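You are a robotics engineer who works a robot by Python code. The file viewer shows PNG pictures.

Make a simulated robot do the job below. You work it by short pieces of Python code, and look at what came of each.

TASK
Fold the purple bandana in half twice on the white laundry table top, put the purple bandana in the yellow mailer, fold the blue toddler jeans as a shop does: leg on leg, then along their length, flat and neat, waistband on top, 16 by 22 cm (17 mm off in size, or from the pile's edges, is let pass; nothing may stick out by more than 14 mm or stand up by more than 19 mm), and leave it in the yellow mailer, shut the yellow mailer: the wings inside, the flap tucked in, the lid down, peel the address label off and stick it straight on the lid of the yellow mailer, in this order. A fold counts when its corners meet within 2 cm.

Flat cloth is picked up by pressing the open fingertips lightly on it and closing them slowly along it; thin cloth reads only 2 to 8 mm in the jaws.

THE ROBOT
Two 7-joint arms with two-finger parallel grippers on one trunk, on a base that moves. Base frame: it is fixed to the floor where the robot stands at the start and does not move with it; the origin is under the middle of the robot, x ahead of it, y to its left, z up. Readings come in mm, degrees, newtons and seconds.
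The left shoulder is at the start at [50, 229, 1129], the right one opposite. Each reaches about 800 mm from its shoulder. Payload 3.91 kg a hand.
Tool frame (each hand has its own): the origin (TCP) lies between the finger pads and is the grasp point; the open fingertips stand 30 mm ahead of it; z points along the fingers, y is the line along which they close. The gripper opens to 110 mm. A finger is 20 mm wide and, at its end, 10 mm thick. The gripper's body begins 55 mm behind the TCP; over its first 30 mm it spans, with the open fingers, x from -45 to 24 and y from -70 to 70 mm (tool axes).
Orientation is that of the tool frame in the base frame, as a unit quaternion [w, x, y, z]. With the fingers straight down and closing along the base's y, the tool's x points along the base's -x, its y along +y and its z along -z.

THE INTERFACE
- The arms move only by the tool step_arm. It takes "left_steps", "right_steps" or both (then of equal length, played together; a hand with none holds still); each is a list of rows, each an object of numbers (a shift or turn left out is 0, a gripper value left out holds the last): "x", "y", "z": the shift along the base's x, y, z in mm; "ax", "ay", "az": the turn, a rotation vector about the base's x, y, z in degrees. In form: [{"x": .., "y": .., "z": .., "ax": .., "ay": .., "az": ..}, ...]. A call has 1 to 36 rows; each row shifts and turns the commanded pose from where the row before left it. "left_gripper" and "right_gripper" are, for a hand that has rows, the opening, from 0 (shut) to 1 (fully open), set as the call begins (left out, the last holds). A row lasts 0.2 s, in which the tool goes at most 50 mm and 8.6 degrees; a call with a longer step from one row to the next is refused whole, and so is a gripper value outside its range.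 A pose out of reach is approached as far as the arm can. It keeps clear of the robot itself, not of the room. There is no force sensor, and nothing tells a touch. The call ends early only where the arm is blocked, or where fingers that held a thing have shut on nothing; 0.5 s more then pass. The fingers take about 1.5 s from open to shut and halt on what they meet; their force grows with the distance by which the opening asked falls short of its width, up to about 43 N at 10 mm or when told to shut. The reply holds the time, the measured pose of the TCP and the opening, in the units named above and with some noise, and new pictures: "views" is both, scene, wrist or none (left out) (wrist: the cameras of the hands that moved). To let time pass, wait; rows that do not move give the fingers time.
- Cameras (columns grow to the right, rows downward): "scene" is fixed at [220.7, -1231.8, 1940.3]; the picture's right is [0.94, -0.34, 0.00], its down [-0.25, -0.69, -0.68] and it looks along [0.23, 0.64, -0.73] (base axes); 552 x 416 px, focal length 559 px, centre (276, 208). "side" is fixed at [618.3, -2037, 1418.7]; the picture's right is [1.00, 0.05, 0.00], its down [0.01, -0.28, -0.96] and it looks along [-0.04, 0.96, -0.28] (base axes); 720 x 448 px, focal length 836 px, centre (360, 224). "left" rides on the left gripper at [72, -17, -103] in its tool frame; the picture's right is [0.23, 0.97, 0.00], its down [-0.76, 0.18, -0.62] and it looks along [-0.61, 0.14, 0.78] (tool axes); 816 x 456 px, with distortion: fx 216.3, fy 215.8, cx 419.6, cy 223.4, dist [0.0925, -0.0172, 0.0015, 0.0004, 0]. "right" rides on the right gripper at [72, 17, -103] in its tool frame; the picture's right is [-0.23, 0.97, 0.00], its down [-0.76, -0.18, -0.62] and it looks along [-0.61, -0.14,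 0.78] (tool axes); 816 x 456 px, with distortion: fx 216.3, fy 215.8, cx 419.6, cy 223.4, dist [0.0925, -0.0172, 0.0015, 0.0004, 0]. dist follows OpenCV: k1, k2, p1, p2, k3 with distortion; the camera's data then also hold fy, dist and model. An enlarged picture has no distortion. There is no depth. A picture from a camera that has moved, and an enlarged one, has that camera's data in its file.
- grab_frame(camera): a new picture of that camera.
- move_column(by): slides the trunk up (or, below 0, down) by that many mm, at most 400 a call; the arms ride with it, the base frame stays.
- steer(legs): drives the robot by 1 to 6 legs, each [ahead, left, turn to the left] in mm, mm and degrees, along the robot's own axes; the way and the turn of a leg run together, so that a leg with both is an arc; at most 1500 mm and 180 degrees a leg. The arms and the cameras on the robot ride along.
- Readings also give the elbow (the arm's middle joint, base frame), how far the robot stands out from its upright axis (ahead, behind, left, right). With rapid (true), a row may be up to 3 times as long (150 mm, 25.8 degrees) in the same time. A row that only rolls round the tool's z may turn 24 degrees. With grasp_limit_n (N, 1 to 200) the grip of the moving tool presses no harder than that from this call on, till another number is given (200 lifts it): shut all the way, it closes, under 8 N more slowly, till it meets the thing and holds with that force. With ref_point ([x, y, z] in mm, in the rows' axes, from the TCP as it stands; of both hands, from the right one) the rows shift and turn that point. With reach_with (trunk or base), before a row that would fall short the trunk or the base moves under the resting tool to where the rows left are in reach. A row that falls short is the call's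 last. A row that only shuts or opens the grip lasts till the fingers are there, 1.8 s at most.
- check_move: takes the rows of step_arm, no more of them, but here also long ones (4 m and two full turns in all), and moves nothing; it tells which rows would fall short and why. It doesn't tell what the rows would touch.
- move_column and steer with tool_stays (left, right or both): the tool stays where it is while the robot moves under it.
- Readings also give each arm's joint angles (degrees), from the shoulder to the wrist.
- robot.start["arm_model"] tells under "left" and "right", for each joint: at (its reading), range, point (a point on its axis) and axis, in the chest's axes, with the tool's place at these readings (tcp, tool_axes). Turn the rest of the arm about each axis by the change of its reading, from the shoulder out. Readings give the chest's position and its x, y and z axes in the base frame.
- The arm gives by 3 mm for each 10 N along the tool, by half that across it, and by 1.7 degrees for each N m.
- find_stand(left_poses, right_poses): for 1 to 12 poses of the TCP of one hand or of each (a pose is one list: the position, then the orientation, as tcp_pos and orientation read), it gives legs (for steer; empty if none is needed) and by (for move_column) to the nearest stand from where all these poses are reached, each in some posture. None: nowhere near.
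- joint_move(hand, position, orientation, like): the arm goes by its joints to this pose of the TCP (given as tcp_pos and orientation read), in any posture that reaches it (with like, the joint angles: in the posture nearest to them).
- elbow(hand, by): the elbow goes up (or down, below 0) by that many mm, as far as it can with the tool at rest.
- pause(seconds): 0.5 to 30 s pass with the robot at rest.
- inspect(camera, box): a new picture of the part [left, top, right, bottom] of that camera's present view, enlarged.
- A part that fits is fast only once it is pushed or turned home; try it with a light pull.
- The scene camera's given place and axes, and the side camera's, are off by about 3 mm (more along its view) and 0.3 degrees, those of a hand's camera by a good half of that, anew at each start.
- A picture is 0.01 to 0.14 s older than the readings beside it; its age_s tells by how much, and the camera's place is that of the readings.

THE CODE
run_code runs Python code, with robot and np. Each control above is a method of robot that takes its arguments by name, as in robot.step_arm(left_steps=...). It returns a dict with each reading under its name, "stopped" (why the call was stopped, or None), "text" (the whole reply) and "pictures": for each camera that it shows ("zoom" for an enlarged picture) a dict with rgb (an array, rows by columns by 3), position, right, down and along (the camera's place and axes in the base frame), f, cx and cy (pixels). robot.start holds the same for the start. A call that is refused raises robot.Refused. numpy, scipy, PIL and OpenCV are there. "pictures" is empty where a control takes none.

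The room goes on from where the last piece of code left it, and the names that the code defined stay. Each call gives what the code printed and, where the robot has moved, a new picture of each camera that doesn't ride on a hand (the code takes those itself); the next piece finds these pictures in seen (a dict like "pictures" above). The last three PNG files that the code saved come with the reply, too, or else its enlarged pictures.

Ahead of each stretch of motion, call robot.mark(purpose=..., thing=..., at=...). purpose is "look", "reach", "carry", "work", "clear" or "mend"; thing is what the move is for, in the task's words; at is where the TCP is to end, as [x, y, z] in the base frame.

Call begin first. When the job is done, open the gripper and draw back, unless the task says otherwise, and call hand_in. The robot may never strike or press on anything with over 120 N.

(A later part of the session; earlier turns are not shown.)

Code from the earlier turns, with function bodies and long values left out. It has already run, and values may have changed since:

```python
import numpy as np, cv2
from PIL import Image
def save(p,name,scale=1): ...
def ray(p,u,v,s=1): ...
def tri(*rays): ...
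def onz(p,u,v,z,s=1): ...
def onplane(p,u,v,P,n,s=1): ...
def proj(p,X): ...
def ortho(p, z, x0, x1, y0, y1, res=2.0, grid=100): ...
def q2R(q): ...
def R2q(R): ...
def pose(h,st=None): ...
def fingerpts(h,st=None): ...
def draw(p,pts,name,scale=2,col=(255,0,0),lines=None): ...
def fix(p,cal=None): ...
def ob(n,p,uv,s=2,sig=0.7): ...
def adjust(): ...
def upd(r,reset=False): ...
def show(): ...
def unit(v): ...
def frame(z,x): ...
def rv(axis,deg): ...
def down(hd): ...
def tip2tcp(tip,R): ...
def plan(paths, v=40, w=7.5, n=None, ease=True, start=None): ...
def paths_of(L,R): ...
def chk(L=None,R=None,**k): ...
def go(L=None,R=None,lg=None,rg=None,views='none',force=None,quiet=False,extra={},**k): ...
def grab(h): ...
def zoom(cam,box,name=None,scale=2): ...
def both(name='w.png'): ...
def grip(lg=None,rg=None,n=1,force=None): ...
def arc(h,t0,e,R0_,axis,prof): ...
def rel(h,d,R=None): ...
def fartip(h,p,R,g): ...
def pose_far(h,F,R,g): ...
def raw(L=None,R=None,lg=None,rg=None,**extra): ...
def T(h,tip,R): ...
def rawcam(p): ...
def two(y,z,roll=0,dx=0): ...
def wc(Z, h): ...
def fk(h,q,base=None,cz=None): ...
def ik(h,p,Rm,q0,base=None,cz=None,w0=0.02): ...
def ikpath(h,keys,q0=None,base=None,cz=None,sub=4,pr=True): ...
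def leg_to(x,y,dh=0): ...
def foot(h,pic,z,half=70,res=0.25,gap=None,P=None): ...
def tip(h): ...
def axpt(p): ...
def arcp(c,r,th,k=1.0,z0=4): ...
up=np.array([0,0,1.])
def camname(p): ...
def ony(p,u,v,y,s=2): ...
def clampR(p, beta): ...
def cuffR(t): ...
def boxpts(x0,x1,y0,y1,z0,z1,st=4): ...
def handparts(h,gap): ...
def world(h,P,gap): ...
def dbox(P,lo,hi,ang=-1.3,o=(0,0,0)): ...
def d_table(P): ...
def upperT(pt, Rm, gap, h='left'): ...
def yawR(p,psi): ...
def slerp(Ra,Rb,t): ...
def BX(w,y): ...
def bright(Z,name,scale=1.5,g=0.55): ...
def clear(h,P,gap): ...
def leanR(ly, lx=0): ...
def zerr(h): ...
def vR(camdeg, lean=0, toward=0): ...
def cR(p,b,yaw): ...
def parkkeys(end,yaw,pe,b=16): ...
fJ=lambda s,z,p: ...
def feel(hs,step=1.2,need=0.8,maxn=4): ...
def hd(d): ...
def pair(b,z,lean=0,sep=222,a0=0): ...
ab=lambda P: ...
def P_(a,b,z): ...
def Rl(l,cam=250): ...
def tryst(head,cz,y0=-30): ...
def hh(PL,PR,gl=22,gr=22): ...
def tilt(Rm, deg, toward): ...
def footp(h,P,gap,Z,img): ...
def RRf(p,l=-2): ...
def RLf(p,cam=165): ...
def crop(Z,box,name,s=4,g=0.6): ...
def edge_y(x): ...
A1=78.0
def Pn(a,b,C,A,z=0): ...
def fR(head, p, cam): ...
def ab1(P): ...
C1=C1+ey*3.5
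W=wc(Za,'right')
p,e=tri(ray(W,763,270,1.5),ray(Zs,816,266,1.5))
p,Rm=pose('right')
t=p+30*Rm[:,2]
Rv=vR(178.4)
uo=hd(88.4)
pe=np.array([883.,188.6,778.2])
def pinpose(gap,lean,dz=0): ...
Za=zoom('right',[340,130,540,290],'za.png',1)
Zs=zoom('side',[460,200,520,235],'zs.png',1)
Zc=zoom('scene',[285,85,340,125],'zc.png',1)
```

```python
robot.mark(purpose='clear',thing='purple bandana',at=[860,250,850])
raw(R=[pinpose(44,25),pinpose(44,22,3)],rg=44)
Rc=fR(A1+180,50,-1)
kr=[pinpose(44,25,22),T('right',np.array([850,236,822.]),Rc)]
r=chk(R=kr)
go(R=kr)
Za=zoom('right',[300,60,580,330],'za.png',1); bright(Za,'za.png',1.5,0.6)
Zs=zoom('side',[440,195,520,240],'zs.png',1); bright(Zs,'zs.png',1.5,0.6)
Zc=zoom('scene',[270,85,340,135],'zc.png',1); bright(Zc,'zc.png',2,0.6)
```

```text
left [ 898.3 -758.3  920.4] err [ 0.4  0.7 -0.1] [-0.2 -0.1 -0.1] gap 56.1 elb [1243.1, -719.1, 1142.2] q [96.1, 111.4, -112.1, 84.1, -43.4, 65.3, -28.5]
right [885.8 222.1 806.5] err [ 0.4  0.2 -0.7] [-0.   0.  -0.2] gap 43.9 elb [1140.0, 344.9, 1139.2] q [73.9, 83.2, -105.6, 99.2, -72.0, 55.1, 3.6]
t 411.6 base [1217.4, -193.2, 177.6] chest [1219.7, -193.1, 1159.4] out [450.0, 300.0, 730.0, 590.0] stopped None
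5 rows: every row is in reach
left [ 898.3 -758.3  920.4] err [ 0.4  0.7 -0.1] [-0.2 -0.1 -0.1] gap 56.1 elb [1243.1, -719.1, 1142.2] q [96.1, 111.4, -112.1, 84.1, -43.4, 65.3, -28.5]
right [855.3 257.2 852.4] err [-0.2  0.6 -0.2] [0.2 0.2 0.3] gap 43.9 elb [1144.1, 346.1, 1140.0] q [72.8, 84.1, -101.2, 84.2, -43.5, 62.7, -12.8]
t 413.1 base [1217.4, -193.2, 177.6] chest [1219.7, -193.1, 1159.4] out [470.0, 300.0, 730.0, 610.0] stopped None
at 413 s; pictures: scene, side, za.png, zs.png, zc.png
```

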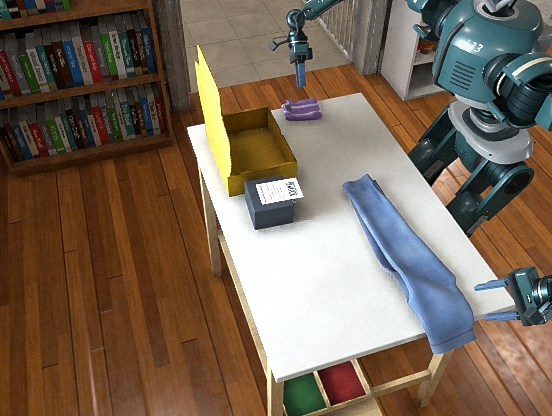

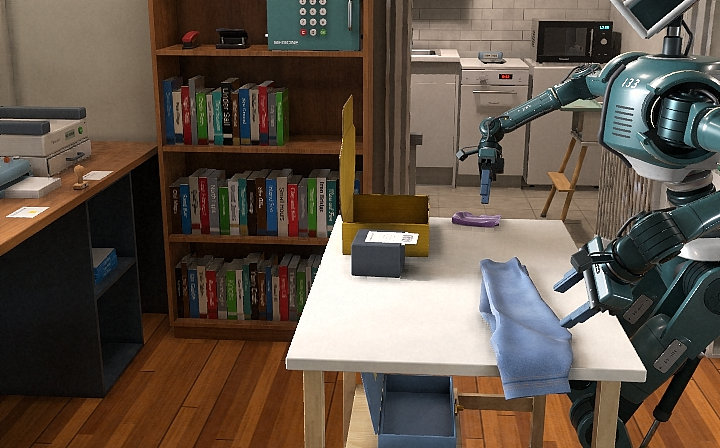

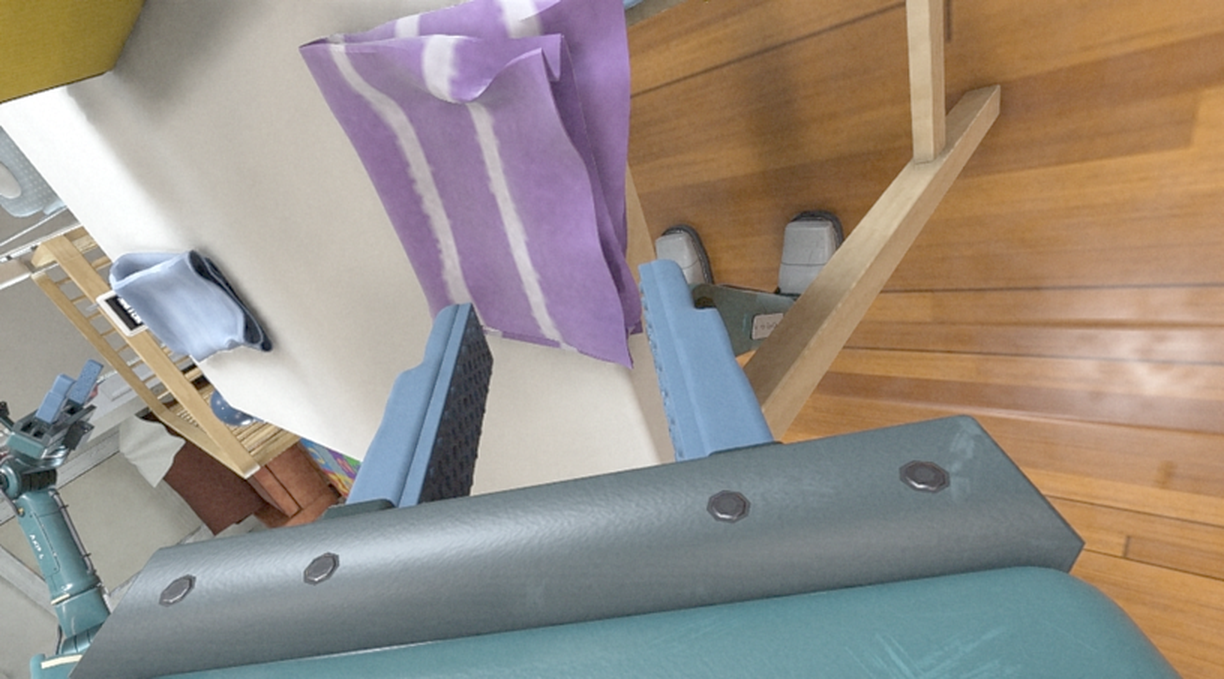

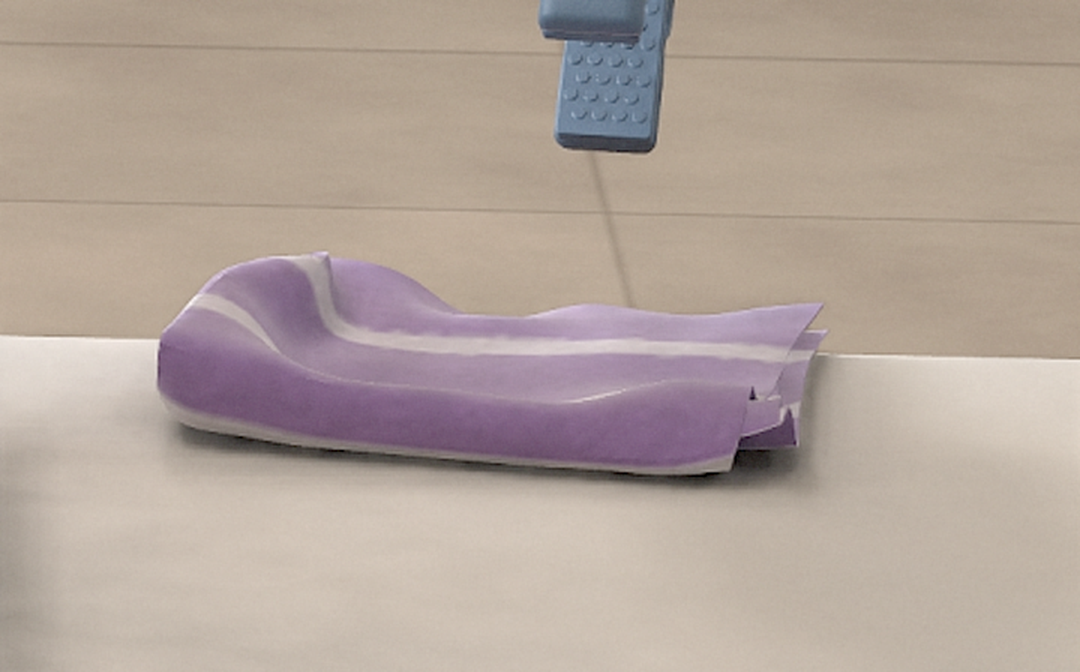

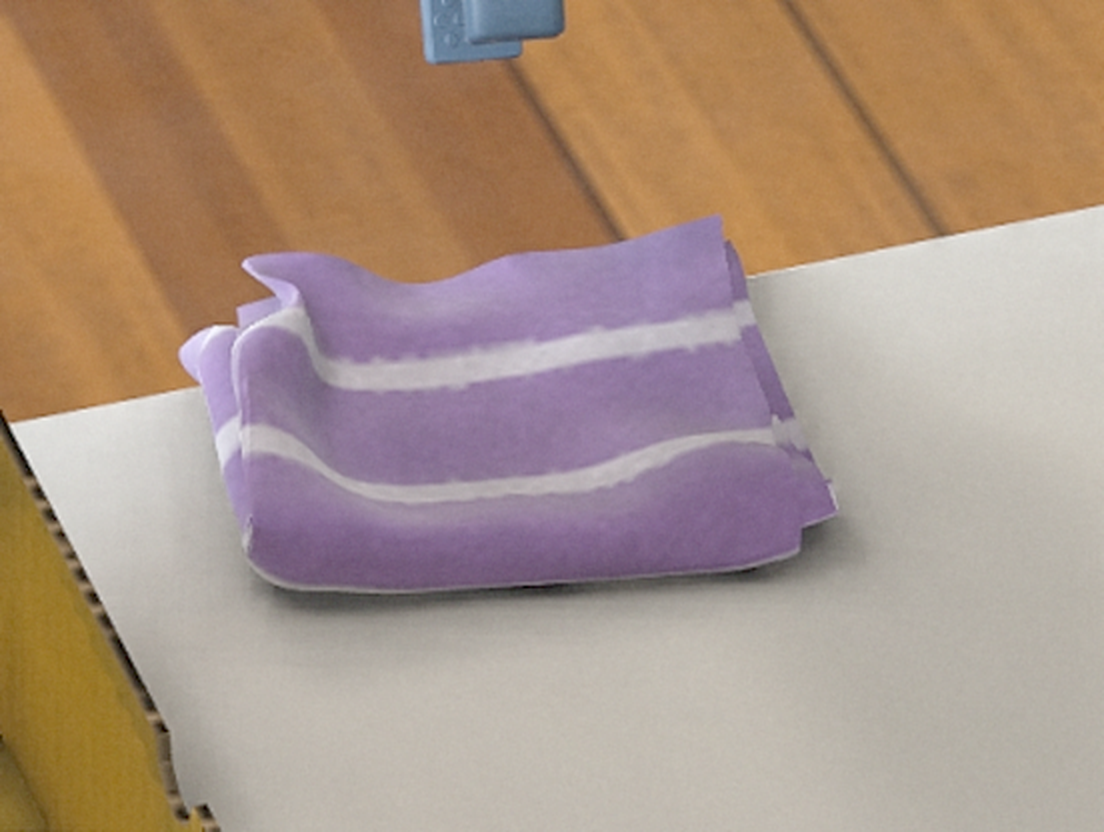

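```python
Zq=zoom('right',[400,160,480,230],'zq.png',1); bright(Zq,'zq.png',1.5,0.6)
Ze=zoom('right',[340,0,520,220],'ze.png',1); bright(Ze,'ze.png',1.5,0.6)
W=wc(Za,'right')
p,e=tri(ray(W,632,368,1.5),ray(Zs,823,303,1.5),ray(Zc,721,215,2)); print('Q1',p,e,ab1(p))
p,e=tri(ray(Zs,829,329,1.5),ray(Zc,730,240,2)); print('P2',p,e,ab1(p))
```

```text
Q1 [895.7 214.8 782.8] [2.8, 1.4, 1.4] (132.0, 88.0, 782.8)
P2 [897.9 211.5 779. ] [0.0, 0.0] (129.2, 90.8, 779.0)
at 413 s; pictures: zq.png, ze.png
```

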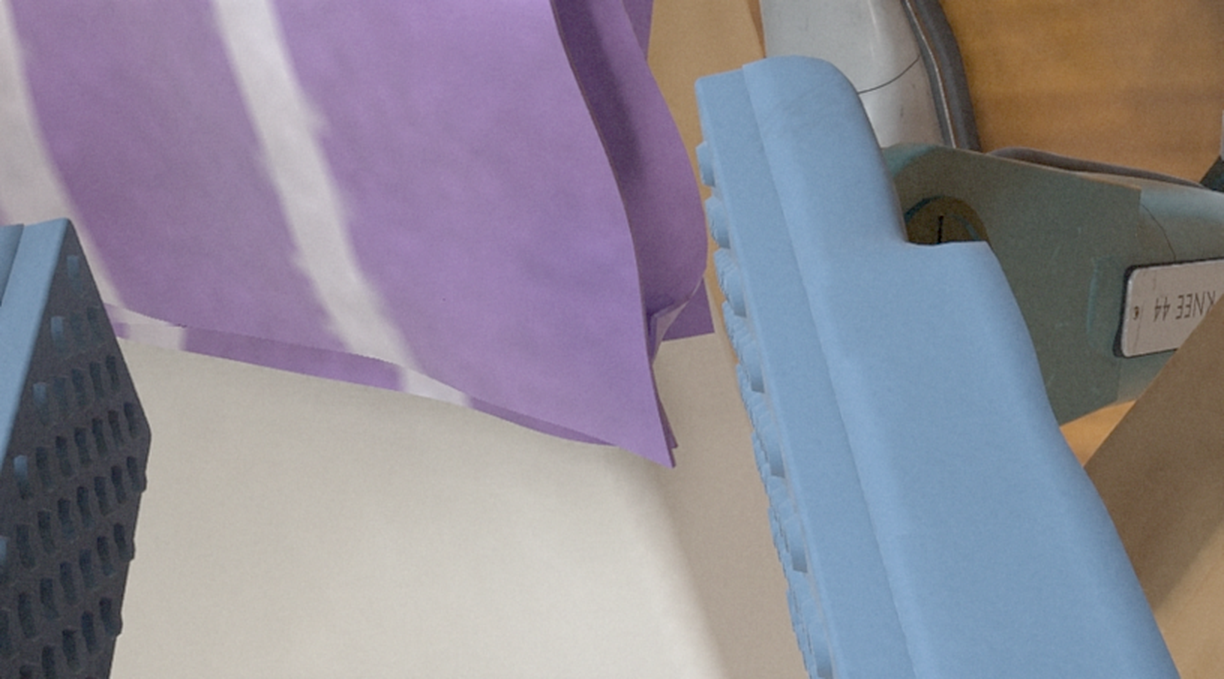

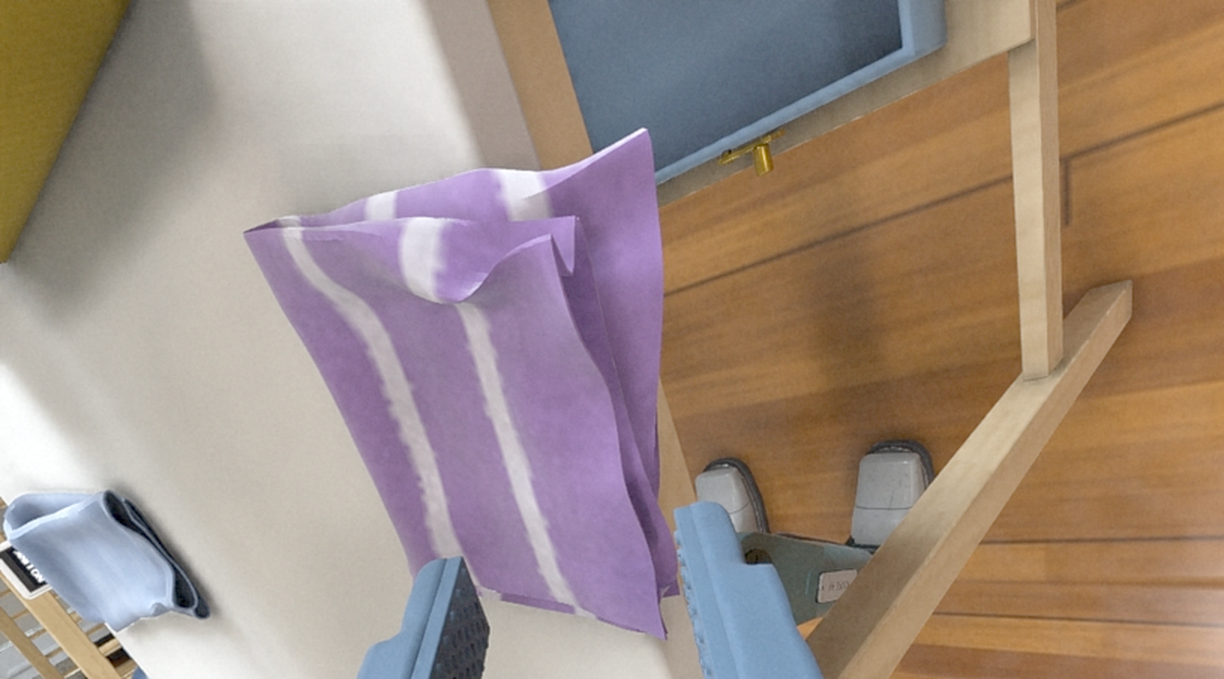

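```python
Wq=wc(Zq,'right'); We=wc(Ze,'right')
X={}
for n,uv,z in [('Q1',(673,465),782),('P2',(677,447),778),('Q2',(713,332),775),('P1',(652,318),781)]:
    X[n]=onz(Wq,*uv,z,1.5); print(n,X[n],ab1(X[n]))
print({a_+b_:round(float(np.linalg.norm(X[a_]-X[b_])),1) for a_ in X for b_ in X if a_<b_})
for n,uv,c in [('E-',(645,130),(178,356)),('E+',(575,217),(238,306)),('W2',(550,236),(243,263))]:
    p,e=tri(ray(We,*uv,1.5),ray(Zc,*c,2)); print(n,p,e,ab1(p))
# bottom edge: along each ray, the point at the known overhang from the table's edge
for uv in [(652,170),(660,230),(663,290),(660,350),(658,410),(659,470),(658,500)]:
    o,d=ray(We,*uv,1.5); best=[]
    for t in np.arange(80,260,0.5):
        p=o+d*t; a_,b_,z_=ab1(p); ae=118.5-3.4-(80-b_)*np.tan(np.radians(10.4)); L=np.hypot(a_-ae,z_-778)
        best.append((abs(L-(136-ae)),a_,b_,z_,round(ae,1)))
    print(uv,sorted(best)[0])
print('table edge in this view',[onz(We,*uv,777.6,1.5) for uv in [(428,10),(452,90),(478,165)]])
```

```text
Q1 [892.9 215.6 782. ] (132.2, 85.1, 782.0)
P2 [893.6 213.  778. ] (129.8, 86.3, 778.0)
Q2 [882. 220. 775.] (134.2, 73.5, 775.0)
P1 [876.8 218.9 781. ] (132.1, 68.6, 781.0)
{'Q1Q2': 13.7, 'P2Q1': 4.8, 'P2Q2': 13.9, 'P1Q1': 16.5, 'P1P2': 18.1, 'P1Q2': 8.0}
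E- [779.3 238.9 758. ] [0.2, 0.2] (131.3, -30.9, 758.0)
E+ [788.8 228.8 776.1] [0.7, 0.7] (123.4, -19.5, 776.1)
W2 [790.3 229.9 786.4] [0.6, 0.6] (124.8, -18.3, 786.4)
(652, 170) (np.float64(0.7537368679026315), 128.7, -23.7, 753.7, np.float64(96.1))
(660, 230) (np.float64(1.1316266477428627), 131.0, -12.6, 757.0, np.float64(98.1))
(663, 290) (np.float64(0.37447178416714877), 129.4, -0.3, 756.7, np.float64(100.4))
(660, 350) (np.float64(0.0487766270076051), 134.6, 9.6, 768.2, np.float64(102.2))
(658, 410) (np.float64(0.10542359011319036), 135.6, 21.5, 773.7, np.float64(104.4))
(659, 470) (np.float64(0.004283823403234521), 136.0, 34.9, 777.5, np.float64(106.8))
(658, 500) (np.float64(0.06459506881788712), 136.0, 41.8, 779.9, np.float64(108.1))
table edge in this view [array([744.4, 211.3, 777.6]), array([757.1, 209.5, 777.6]), array([770.6, 208.7, 777.6])]
at 413 s; pictures: none, as the robot has not moved
```

```python
cl=Pn(109,25,C1,A1,777); print(cl)
Rk=fR(A1+180,18,-1); ao=hd(A1)
pre=cl+ao*50-up*4
ks=[T('right',pre,Rk),T('right',cl+ao*0-up*8,Rk),T('right',cl+up*50-ao*8,fR(A1+180,42,-1)),T('right',cl+up*130-ao*40,fR(A1+180,65,-1)),T('right',np.array([770,130,1020.]),fR(235,65,-1)),T('right',np.array([640,75,1020.]),fR(195,62,-1)),T('right',np.array([548,57,900.]),fR(178,52,-1)),T('right',np.array([625,55,808.]),fR(178,68,-1))]
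q,w=ikpath('right',ks)
r=chk(R=ks)
for k in ks[-3:]: print(clear('right',k,6))
kr=[T('right',np.array([846,258,800.]),fR(A1+180,32,-1)),ks[0]]
robot.mark(purpose='reach',thing='purple bandana',at=ks[1][0].round().tolist())
go(R=kr,rg=54)
Ze=zoom('right',[300,0,560,300],'ze.png',1); bright(Ze,'ze.png',1.5,0.6)
```

```text
[829.31589757 205.42371836 777.        ]
right [847. 284. 790.] q [ 43.  57. -86.  29.  -9.  99. -45.] err 0.0 0.0 elb [1060.  293. 1027.]
right [837. 235. 786.] q [ 41.  62. -82.  47. -11.  86. -42.] err 0.0 0.0 elb [1079.  306. 1039.]
right [834. 221. 855.] q [ 52.  80. -79.  83. -39.  63. -13.] err 0.0 0.0 elb [1131.  342. 1118.]
right [825. 180. 942.] q [ 66.  82. -72. 105. -73.  73.  28.] err 0.0 0.0 elb [1129.  344. 1139.]
right [ 779.  142. 1055.] q [ 83.  74. -69. 107. -77.  81.  65.] err 0.0 0.0 elb [1087.  335. 1154.]
right [ 655.   80. 1054.] q [  92.   52.  -81.   94. -100.   75.  116.] err 0.0 0.0 elb [ 980.  278. 1168.]
right [568.  58. 931.] q [  77.   38.  -84.   78. -127.   58.  139.] err 0.0 0.0 elb [ 933.  222. 1104.]
right [638.  56. 843.] q [  69.   39.  -83.   81. -121.   65.  137.] err 0.0 0.0 elb [ 948.  228. 1071.]
29 rows: every row is in reach
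{'wall-y': (249, 'f+'), 'wall+y': (159, 'f+'), 'front': (157, 'f+'), 'lid': (133, 'rail'), 'disp': (287, 'f+')}
{'wall-y': (168, 'back'), 'wall+y': (67, 'f+'), 'front': (81, 'rail'), 'lid': (45, 'f-'), 'disp': (207, 'back')}
{'wall-y': (137, 'back'), 'wall+y': (50, 'cam'), 'front': (12, 'rail'), 'lid': (112, 'rail'), 'disp': (181, 'back')}
left [ 898.4 -758.3  920.4] err [ 0.5  0.7 -0.1] [-0.2 -0.1 -0.1] gap 56.1 elb [1241.8, -718.9, 1143.0] q [96.1, 111.3, -112.4, 84.0, -43.3, 65.2, -28.6]
right [848.  284.6 789.8] err [ 0.9  0.7 -0.1] [-0.1  0.2  0.1] gap 53.7 elb [1050.1, 288.8, 1032.2] q [48.6, 56.0, -101.8, 26.8, 2.3, 99.9, -48.0]
t 414.7 base [1217.4, -193.2, 177.6] chest [1219.9, -193.1, 1160.3] out [470.0, 300.0, 730.0, 680.0] stopped None
at 415 s; pictures: scene, side, ze.png
```

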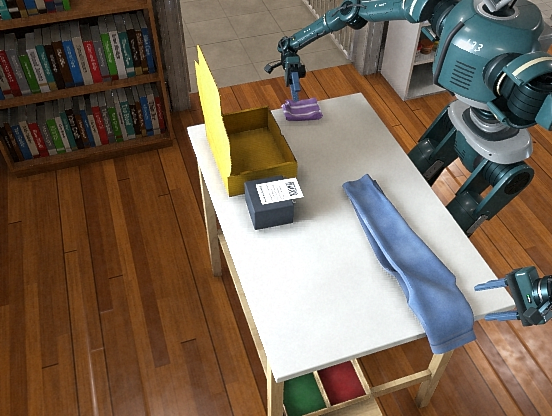

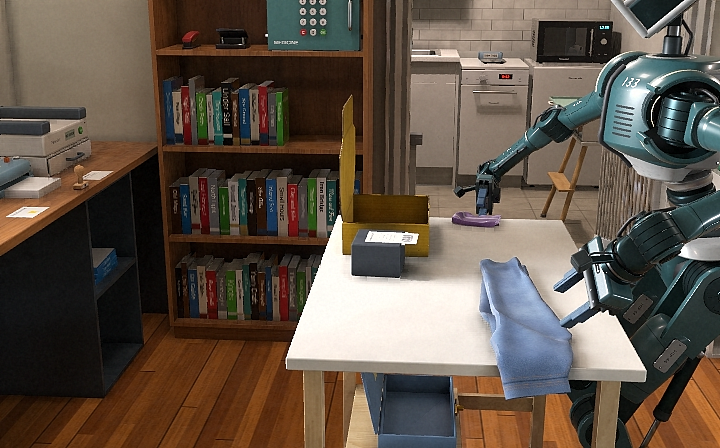

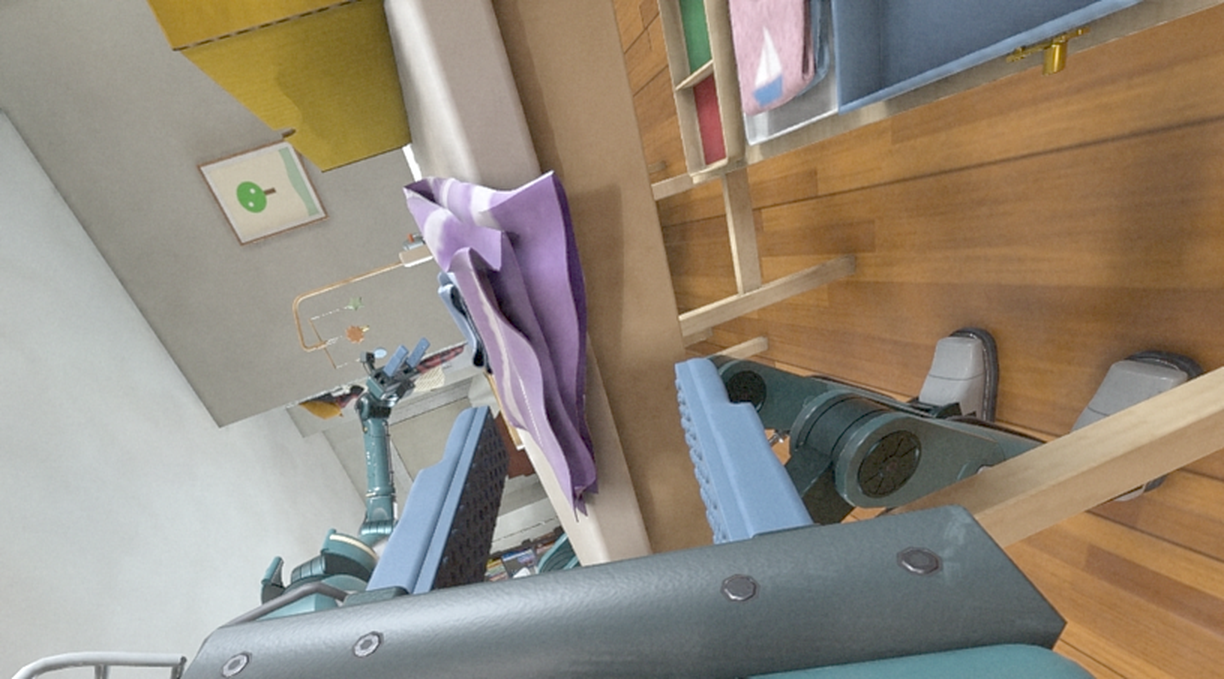

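```python
W2=wc(Ze,'right')
print(W2['position'])
for n,u1,u2,Wp in [('E-',(645,130),(553,171),We),('E+',(575,217),(503,232),We),('W2',(550,236),(465,250),We),('Q1',(673,465),(578,521),Wq),('Q2',(713,332),(597,490),Wq)]:
    p,e=tri(ray(Wp,*u1,1.5),ray(W2,*u2,1.5)); print(n,p,e,ab1(p))
for uv in [(386,10),(400,80),(415,150)]: 
    print('top edge',[ony(W2,*uv,y,1.5) for y in (203,207)])
for uv in [(492,5),(538,165),(610,430),(648,548)]: print('slab bottom',ony(W2,*uv,205,1.5))
for uv in [(570,215),(583,280),(588,340),(586,400),(588,440)]:
    o,d=ray(W2,*uv,1.5); t=(133-(o-C1)@ao)/(d@ao); print('bottom edge',uv,ab1(o+d*t))
for uv in [(480,275),(500,312),(530,345),(543,385),(548,420),(570,470)]:
    o,d=ray(W2,*uv,1.5); t=(130-(o-C1)@ao)/(d@ao); print('top edge',uv,ab1(o+d*t))
```

```text
[795.76612051 399.79094747 796.8425521 ]
E- [778.  239.4 758.5] [1.2, 1.2] (131.6, -32.3, 758.5)
E+ [787.2 228.4 775.4] [0.9, 0.9] (122.7, -21.0, 775.4)
W2 [788.9 231.5 787.9] [0.9, 0.9] (126.1, -20.0, 787.9)
Q1 [892.6 215.  781.6] [0.6, 0.6] (131.5, 84.9, 781.6)
Q2 [883.4 215.4 770.4] [1.4, 1.4] (130.0, 75.8, 770.4)
top edge [array([723., 203., 784.]), array([725., 207., 784.])]
top edge [array([739., 203., 787.]), array([740., 207., 787.])]
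top edge [array([756., 203., 790.]), array([757., 207., 791.])]
slab bottom [729. 205. 755.]
slab bottom [770. 205. 755.]
slab bottom [864. 205. 756.]
slab bottom [923. 205. 755.]
bottom edge (570, 215) (133.0, -22.3, 757.0)
bottom edge (583, 280) (133.0, -4.5, 757.5)
bottom edge (588, 340) (133.0, 13.7, 760.4)
bottom edge (586, 400) (133.0, 33.7, 766.0)
bottom edge (588, 440) (133.0, 49.1, 769.0)
top edge (480, 275) (130.0, -14.2, 786.4)
top edge (500, 312) (130.0, -2.6, 784.3)
top edge (530, 345) (130.0, 10.1, 778.6)
top edge (543, 385) (130.0, 24.5, 778.4)
top edge (548, 420) (130.0, 37.5, 780.4)
top edge (570, 470) (130.0, 60.6, 778.3)
at 415 s; pictures: none, as the robot has not moved
```

```python
nk=np.cos(np.radians(18))*up-np.sin(np.radians(18))*ao   # from lower to upper finger
def lowtip(a,z,gap): return T('right',Pn(a,25,C1,A1,z)+nk*gap/2,Rk)
robot.mark(purpose='reach',thing='purple bandana',at=lowtip(112.5,777,3)[0].round().tolist())
go(R=[lowtip(135,747,54),lowtip(115,748,54),lowtip(112.5,756,54),lowtip(112.5,777,54)],v=90,quiet=True)
Ze=zoom('right',[300,60,560,300],'ze.png',1); bright(Ze,'ze.png',1.5,0.6)
show()
```

```text
left [ 898.2 -758.3  920.2] err [ 0.3  0.7 -0.3] [-0.2 -0.1 -0.1] gap 56.1 elb [1241.8, -718.9, 1143.0] q [96.1, 111.3, -112.4, 84.0, -43.3, 65.2, -28.6]
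right [836.  230.8 819.1] err [ 0.3  0.5 -0.4] [-0.1 -0.1 -0. ] gap 53.7 elb [1080.0, 321.1, 1079.3] q [55.3, 67.3, -101.0, 56.4, -2.2, 81.9, -42.7]
t 415.5 base [1217.4, -193.2, 177.6] chest [1219.6, -193.0, 1160.2] out [480.0, 300.0, 730.0, 630.0] stopped None
at 415 s; pictures: scene, side, ze.png
```

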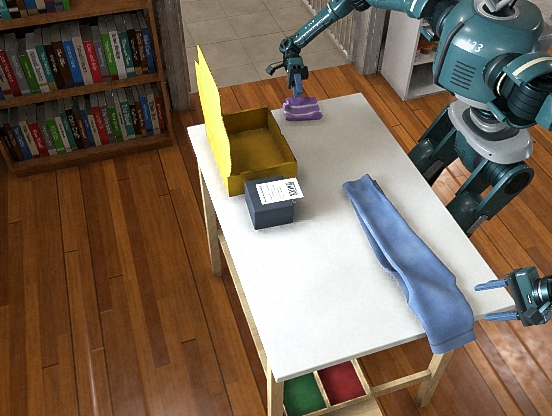

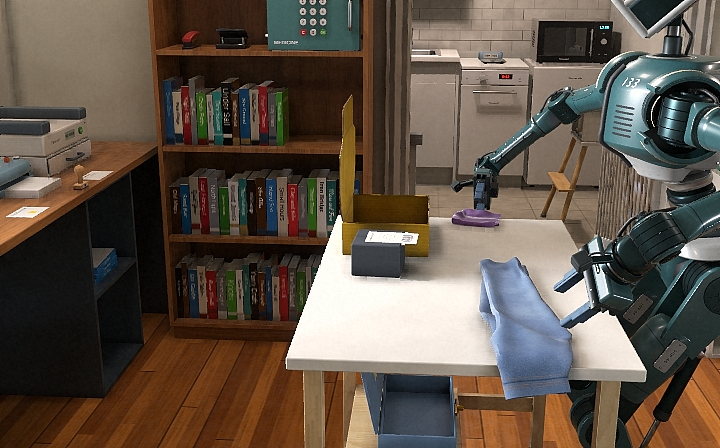

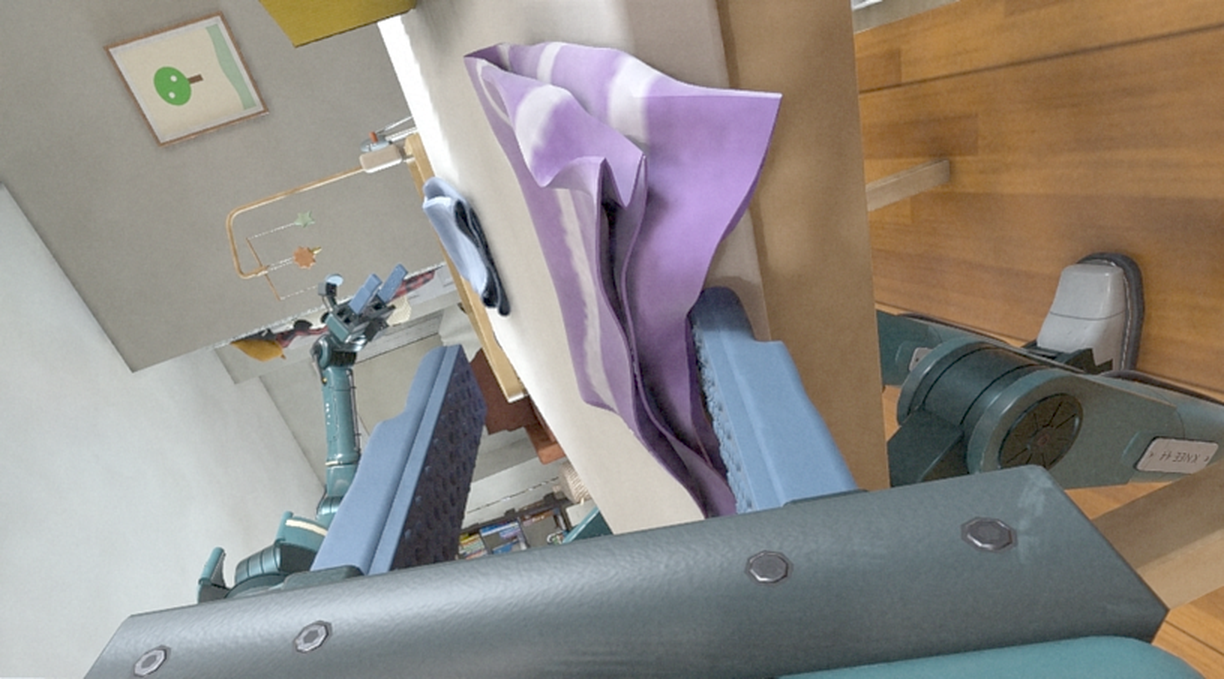

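```python
p,Rm=pose('right'); t=p+30*Rm[:,2]; s_=np.sign(Rm[:,1]@nk)
def intool(P): 
    d=Rm.T@(P-t); return np.round([d[0],d[1]*s_+26.85,-d[2]],1)   # across, above lower pad, depth from the tip
im=Image.open('ze.png').convert('RGB'); from PIL import ImageDraw; D=ImageDraw.Draw(im)
for dep in (0,10,20,30):
  for h_ in (0,15):
    P=np.array([t-Rm[:,2]*dep+Rm[:,1]*s_*(-26.85+h_)+Rm[:,0]*x for x in (10,-10)])
    uv=proj(Ze,P)*1.5; D.line([tuple(uv[0]),tuple(uv[1])],fill=(255,255,0) if h_==0 else (0,255,0),width=1); D.text(tuple(uv[0]),str(dep),fill=(255,0,0))
im.crop((560,200,860,540)).resize((900,1020),Image.LANCZOS).save('ov.png')
Zc=zoom('scene',[270,85,340,135],'zc.png',1); bright(Zc,'zc.png',2,0.6)
```

```text
at 415 s; pictures: ov.png, zc.png
```

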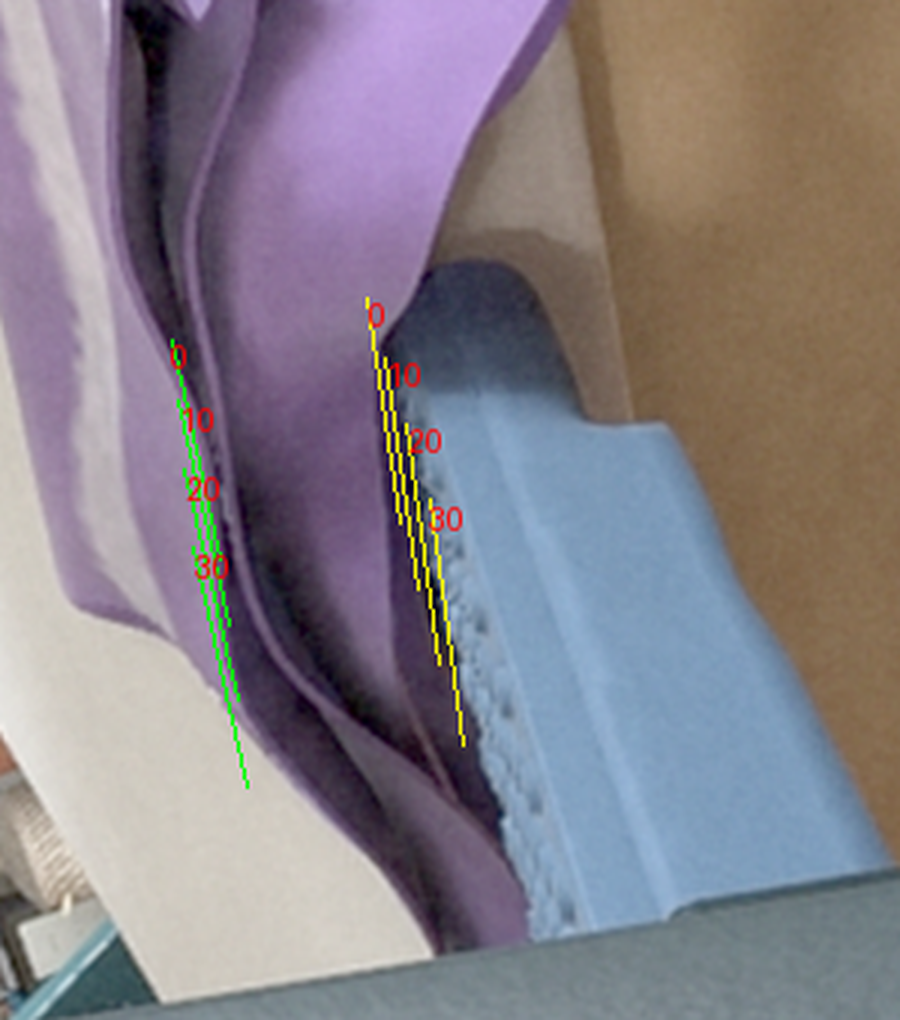

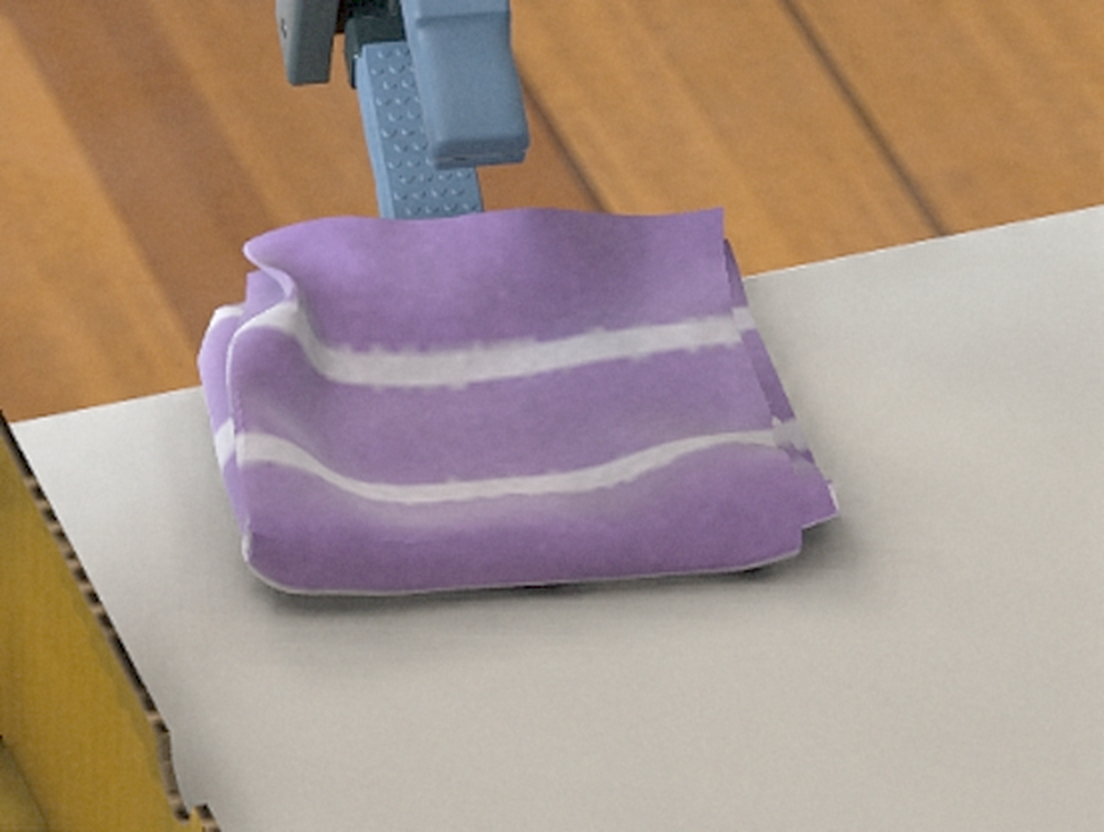

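```python
Rk=fR(A1+180,10,-1); nk=np.cos(np.radians(10))*up-np.sin(np.radians(10))*ao
k=lowtip(119,776,54)
r=chk(R=[k])
go(R=[k],v=40,w=25)
Ze=zoom('right',[300,60,560,300],'ze.png',1); bright(Ze,'ze.png',1.5,0.6)
def overlay(Ze,g,box=(520,120,900,540)):
    p,Rm=pose('right'); t=p+30*Rm[:,2]; s_=np.sign(Rm[:,1]@nk)
    im=Image.open('ze.png').convert('RGB'); D=ImageDraw.Draw(im)
    for dep in (0,10,20,30):
      for h_ in (0,15):
        P=np.array([t-Rm[:,2]*dep+Rm[:,1]*s_*(-g/2+h_)+Rm[:,0]*x for x in (10,-10)])
        uv=proj(Ze,P)*1.5; D.line([tuple(uv[0]),tuple(uv[1])],fill=(255,255,0) if h_==0 else (0,255,0),width=1); D.text(tuple(uv[0]),str(dep),fill=(255,0,0))
    im=im.crop(box); im.resize((int(im.width*2.5),int(im.height*2.5)),Image.LANCZOS).save('ov.png')
overlay(Ze,53.7)
Zc=zoom('scene',[270,85,340,135],'zc.png',1); bright(Zc,'zc.png',2,0.6)
```

```text
2 rows: every row is in reach
left [ 898.3 -758.4  920.2] err [ 0.4  0.6 -0.3] [-0.2 -0.1 -0.1] gap 56.1 elb [1241.8, -718.9, 1143.0] q [96.1, 111.3, -112.4, 84.0, -43.3, 65.2, -28.6]
right [838.7 241.7 814.8] err [ 0.6  0.5 -0.6] [0.2 0.3 0. ] gap 53.7 elb [1065.0, 305.1, 1050.9] q [49.8, 61.3, -99.0, 43.6, 4.4, 94.0, -46.2]
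t 416.3 base [1217.4, -193.2, 177.6] chest [1219.7, -193.1, 1160.2] out [480.0, 300.0, 730.0, 640.0] stopped None
at 416 s; pictures: scene, side, ze.png, ov.png, zc.png
```

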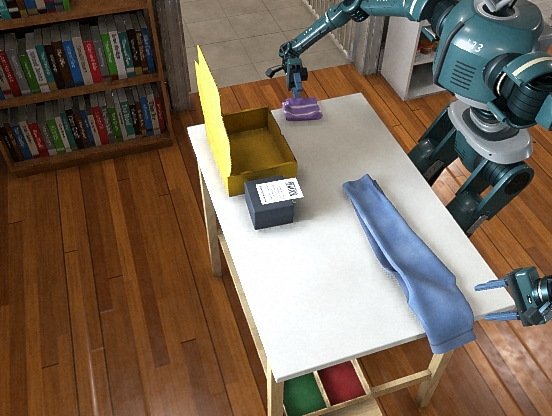

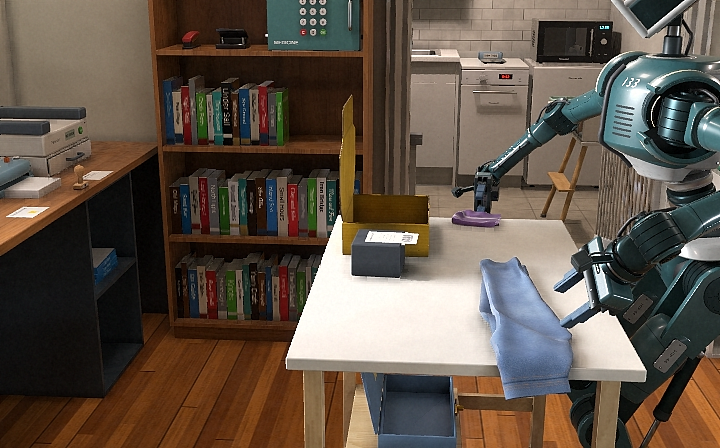

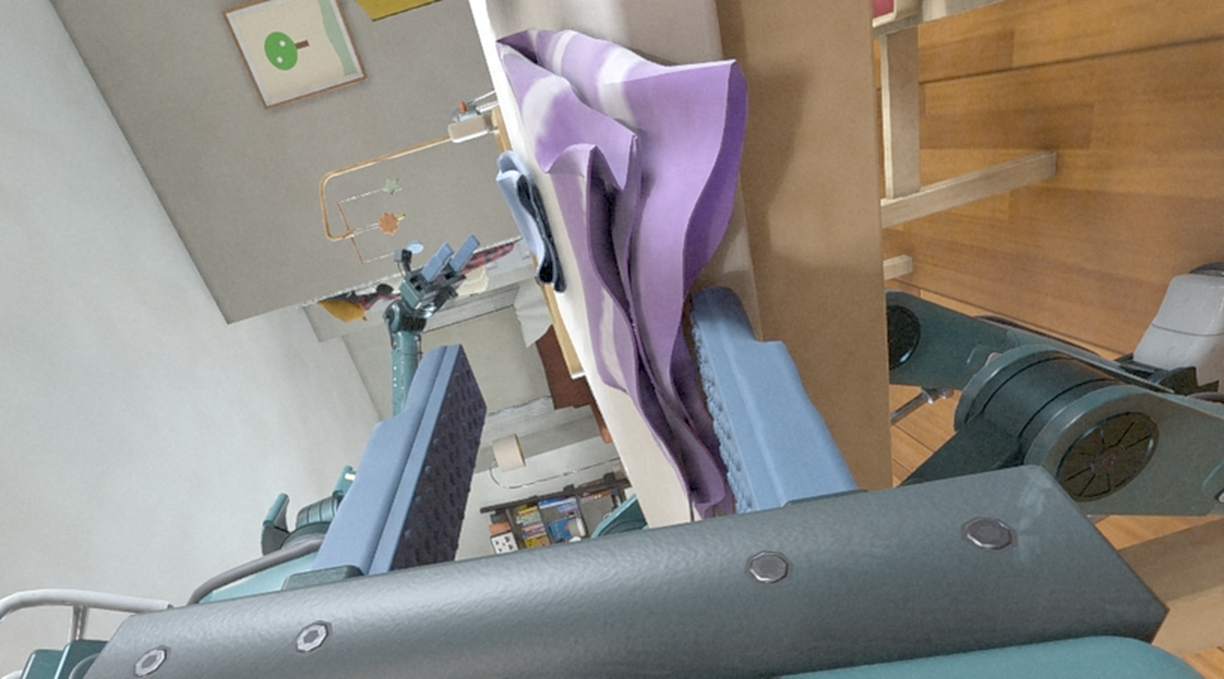

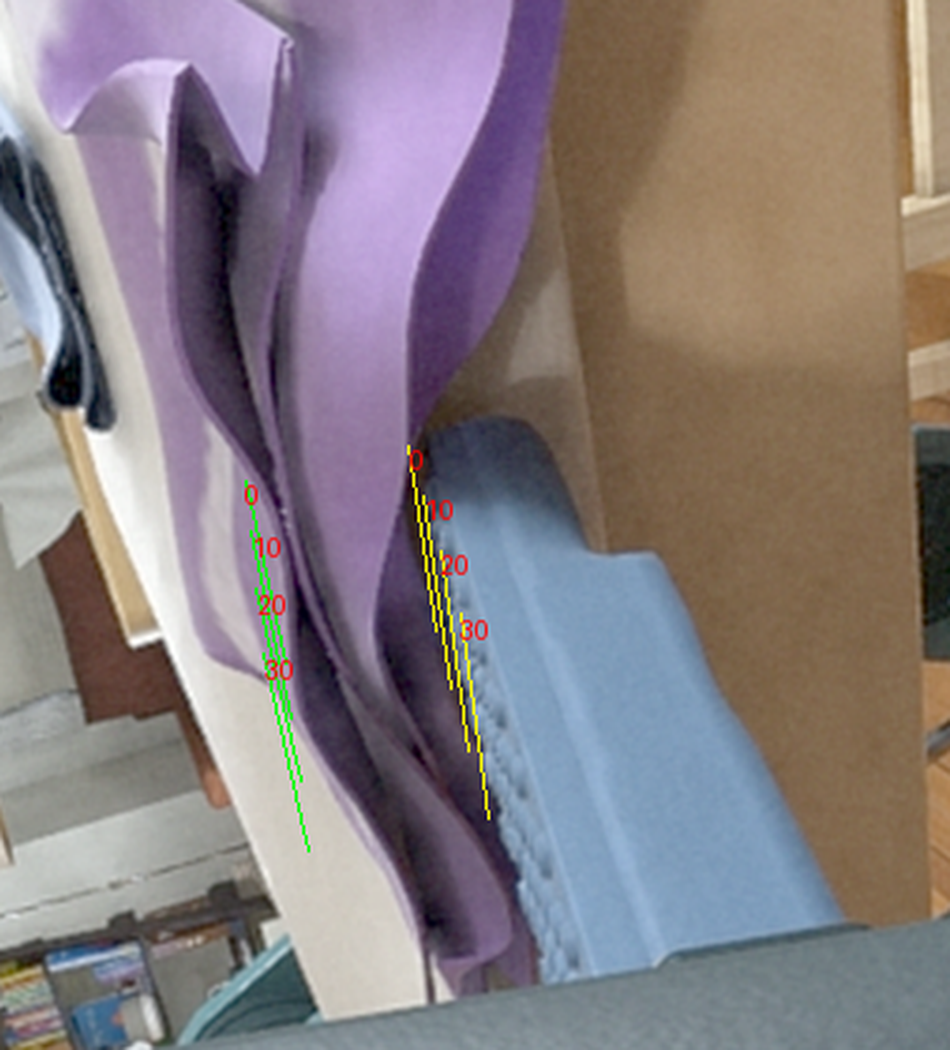

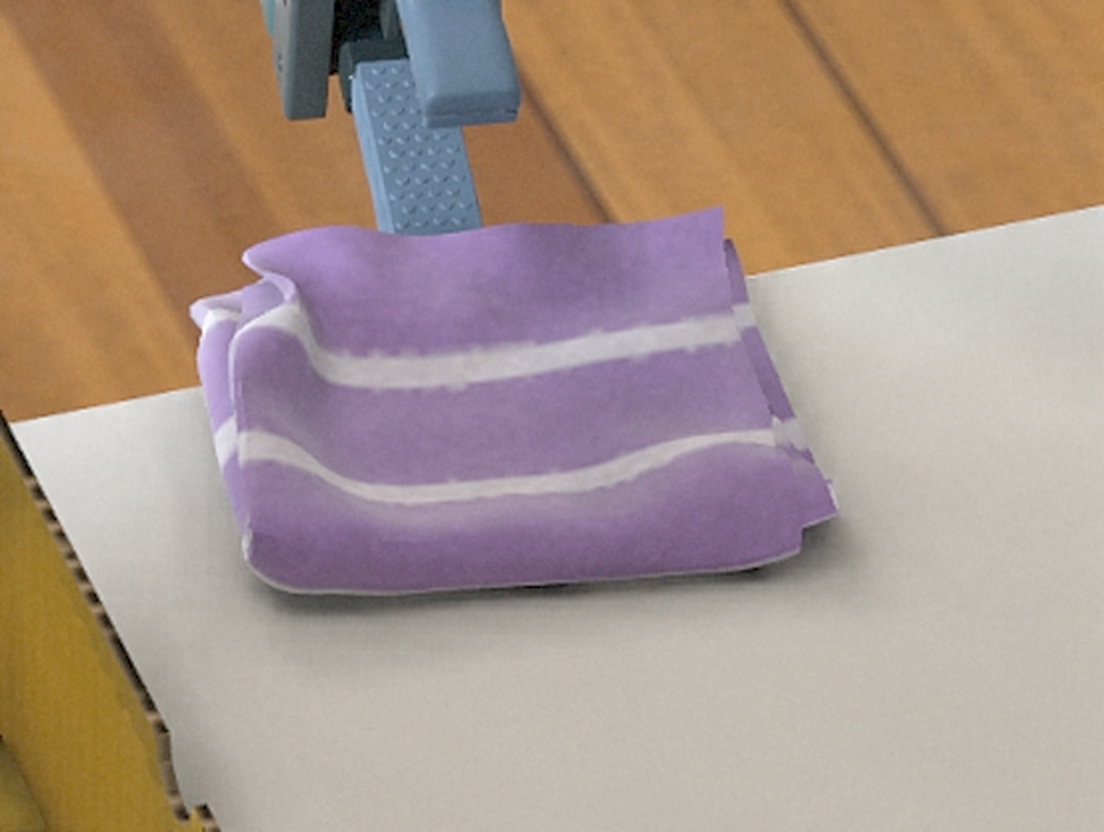

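```python
Zf=zoom('right',[410,110,510,250],'zf.png',1); bright(Zf,'zf.png',1.5,0.45)
p,Rm=pose('right'); t=p+30*Rm[:,2]; s_=np.sign(Rm[:,1]@nk)
im=Image.open('zf.png').convert('RGB'); D=ImageDraw.Draw(im)
for dep in (0,5,10,15,20,30):
    P=np.array([t-Rm[:,2]*dep+Rm[:,1]*s_*(-26.85)+Rm[:,0]*10]); uv=proj(Zf,P)[0]*1.5
    D.ellipse([uv[0]-2,uv[1]-2,uv[0]+2,uv[1]+2],fill=(255,255,0)); D.text((uv[0]+25,uv[1]),str(dep),fill=(255,0,0))
im.save('zf.png')
W3=wc(Ze,'right'); print(W3['position'])
print('slab bottom', [ony(W3,*uv,205,1.5) for uv in [(716,10),(752,280),(760,335)]])
```

```text
[786.73819396 357.96865911 807.81132771]
slab bottom [array([769., 205., 755.]), array([826., 205., 755.]), array([840., 205., 755.])]
at 416 s; pictures: zf.png
```

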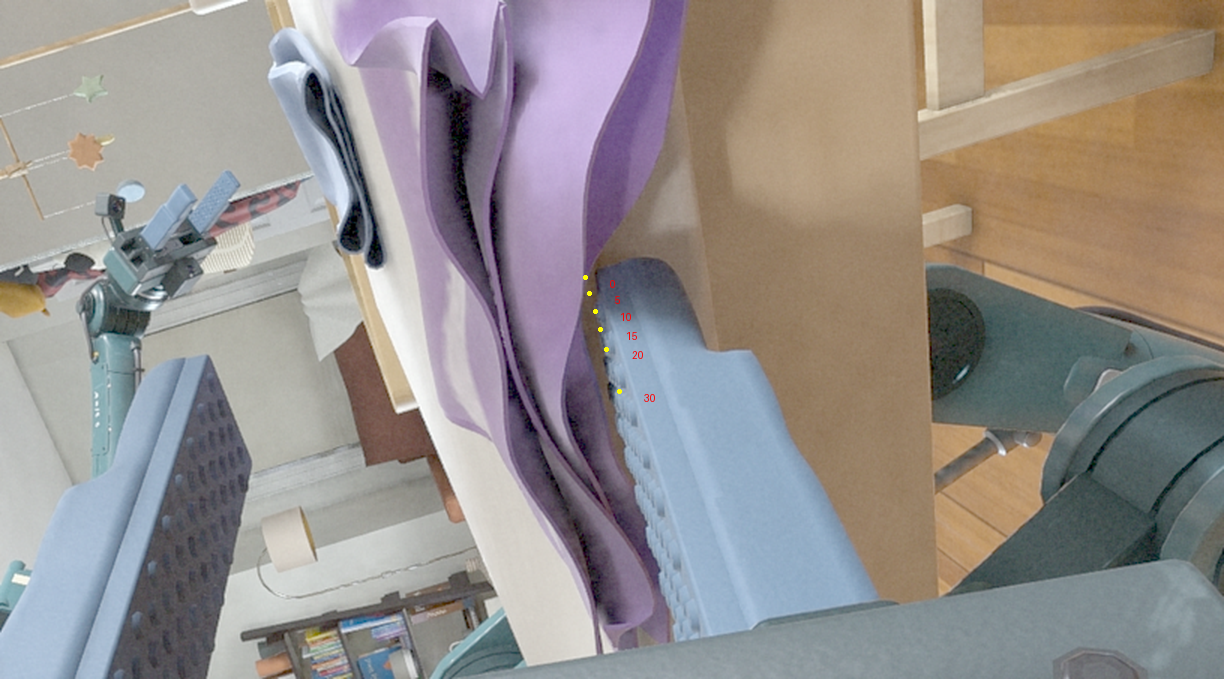

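```python
robot.mark(purpose='mend',thing='purple bandana',at=lowtip(137,777,3)[0].round().tolist())
raw(R=[lowtip(119,776.5,53.7-24),lowtip(119,777,53.7-38.6),lowtip(119,777,3),lowtip(119,777,3),lowtip(119,777,3)],rg=0)
Zf=zoom('right',[340,60,540,280],'zf.png',1); bright(Zf,'zf.png',1.5,0.5)
go(R=[lowtip(137,777,3)],v=40)
Ze=zoom('right',[340,60,540,280],'ze.png',1); bright(Ze,'ze.png',1.5,0.5)
Zc=zoom('scene',[270,85,340,135],'zc.png',1); bright(Zc,'zc.png',2,0.6)
```

```text
left [ 898.6 -758.6  920.1] err [ 0.7  0.4 -0.4] [-0.2 -0.1 -0.1] gap 56.1 elb [1241.8, -718.9, 1143.0] q [96.1, 111.3, -112.4, 84.0, -43.3, 65.2, -28.7]
right [839.2 245.2 792.9] err [ 0.2 -0.3  1.6] [-0.1  0.6  0.1] gap 3.1 elb [1051.1, 286.0, 1025.0] q [46.3, 55.2, -98.2, 32.5, 5.6, 99.2, -47.9]
t 417.5 base [1217.4, -193.2, 177.6] chest [1220.0, -193.4, 1160.3] out [480.0, 300.0, 730.0, 640.0] stopped None
left [ 898.3 -758.4  920.3] err [ 0.4  0.6 -0.2] [-0.2 -0.1 -0.1] gap 56.1 elb [1241.8, -718.9, 1143.0] q [96.1, 111.3, -112.3, 84.0, -43.3, 65.2, -28.6]
right [843.9 263.4 790.3] err [ 1.2  0.2 -1. ] [0.4 0.3 0.2] gap 3.1 elb [1042.9, 272.9, 1010.0] q [44.9, 51.3, -97.7, 21.6, 5.7, 105.8, -47.8]
t 418.1 base [1217.4, -193.1, 177.6] chest [1219.8, -193.2, 1160.2] out [470.0, 300.0, 730.0, 660.0] stopped None
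at 418 s; pictures: scene, side, zf.png, ze.png, zc.png
```

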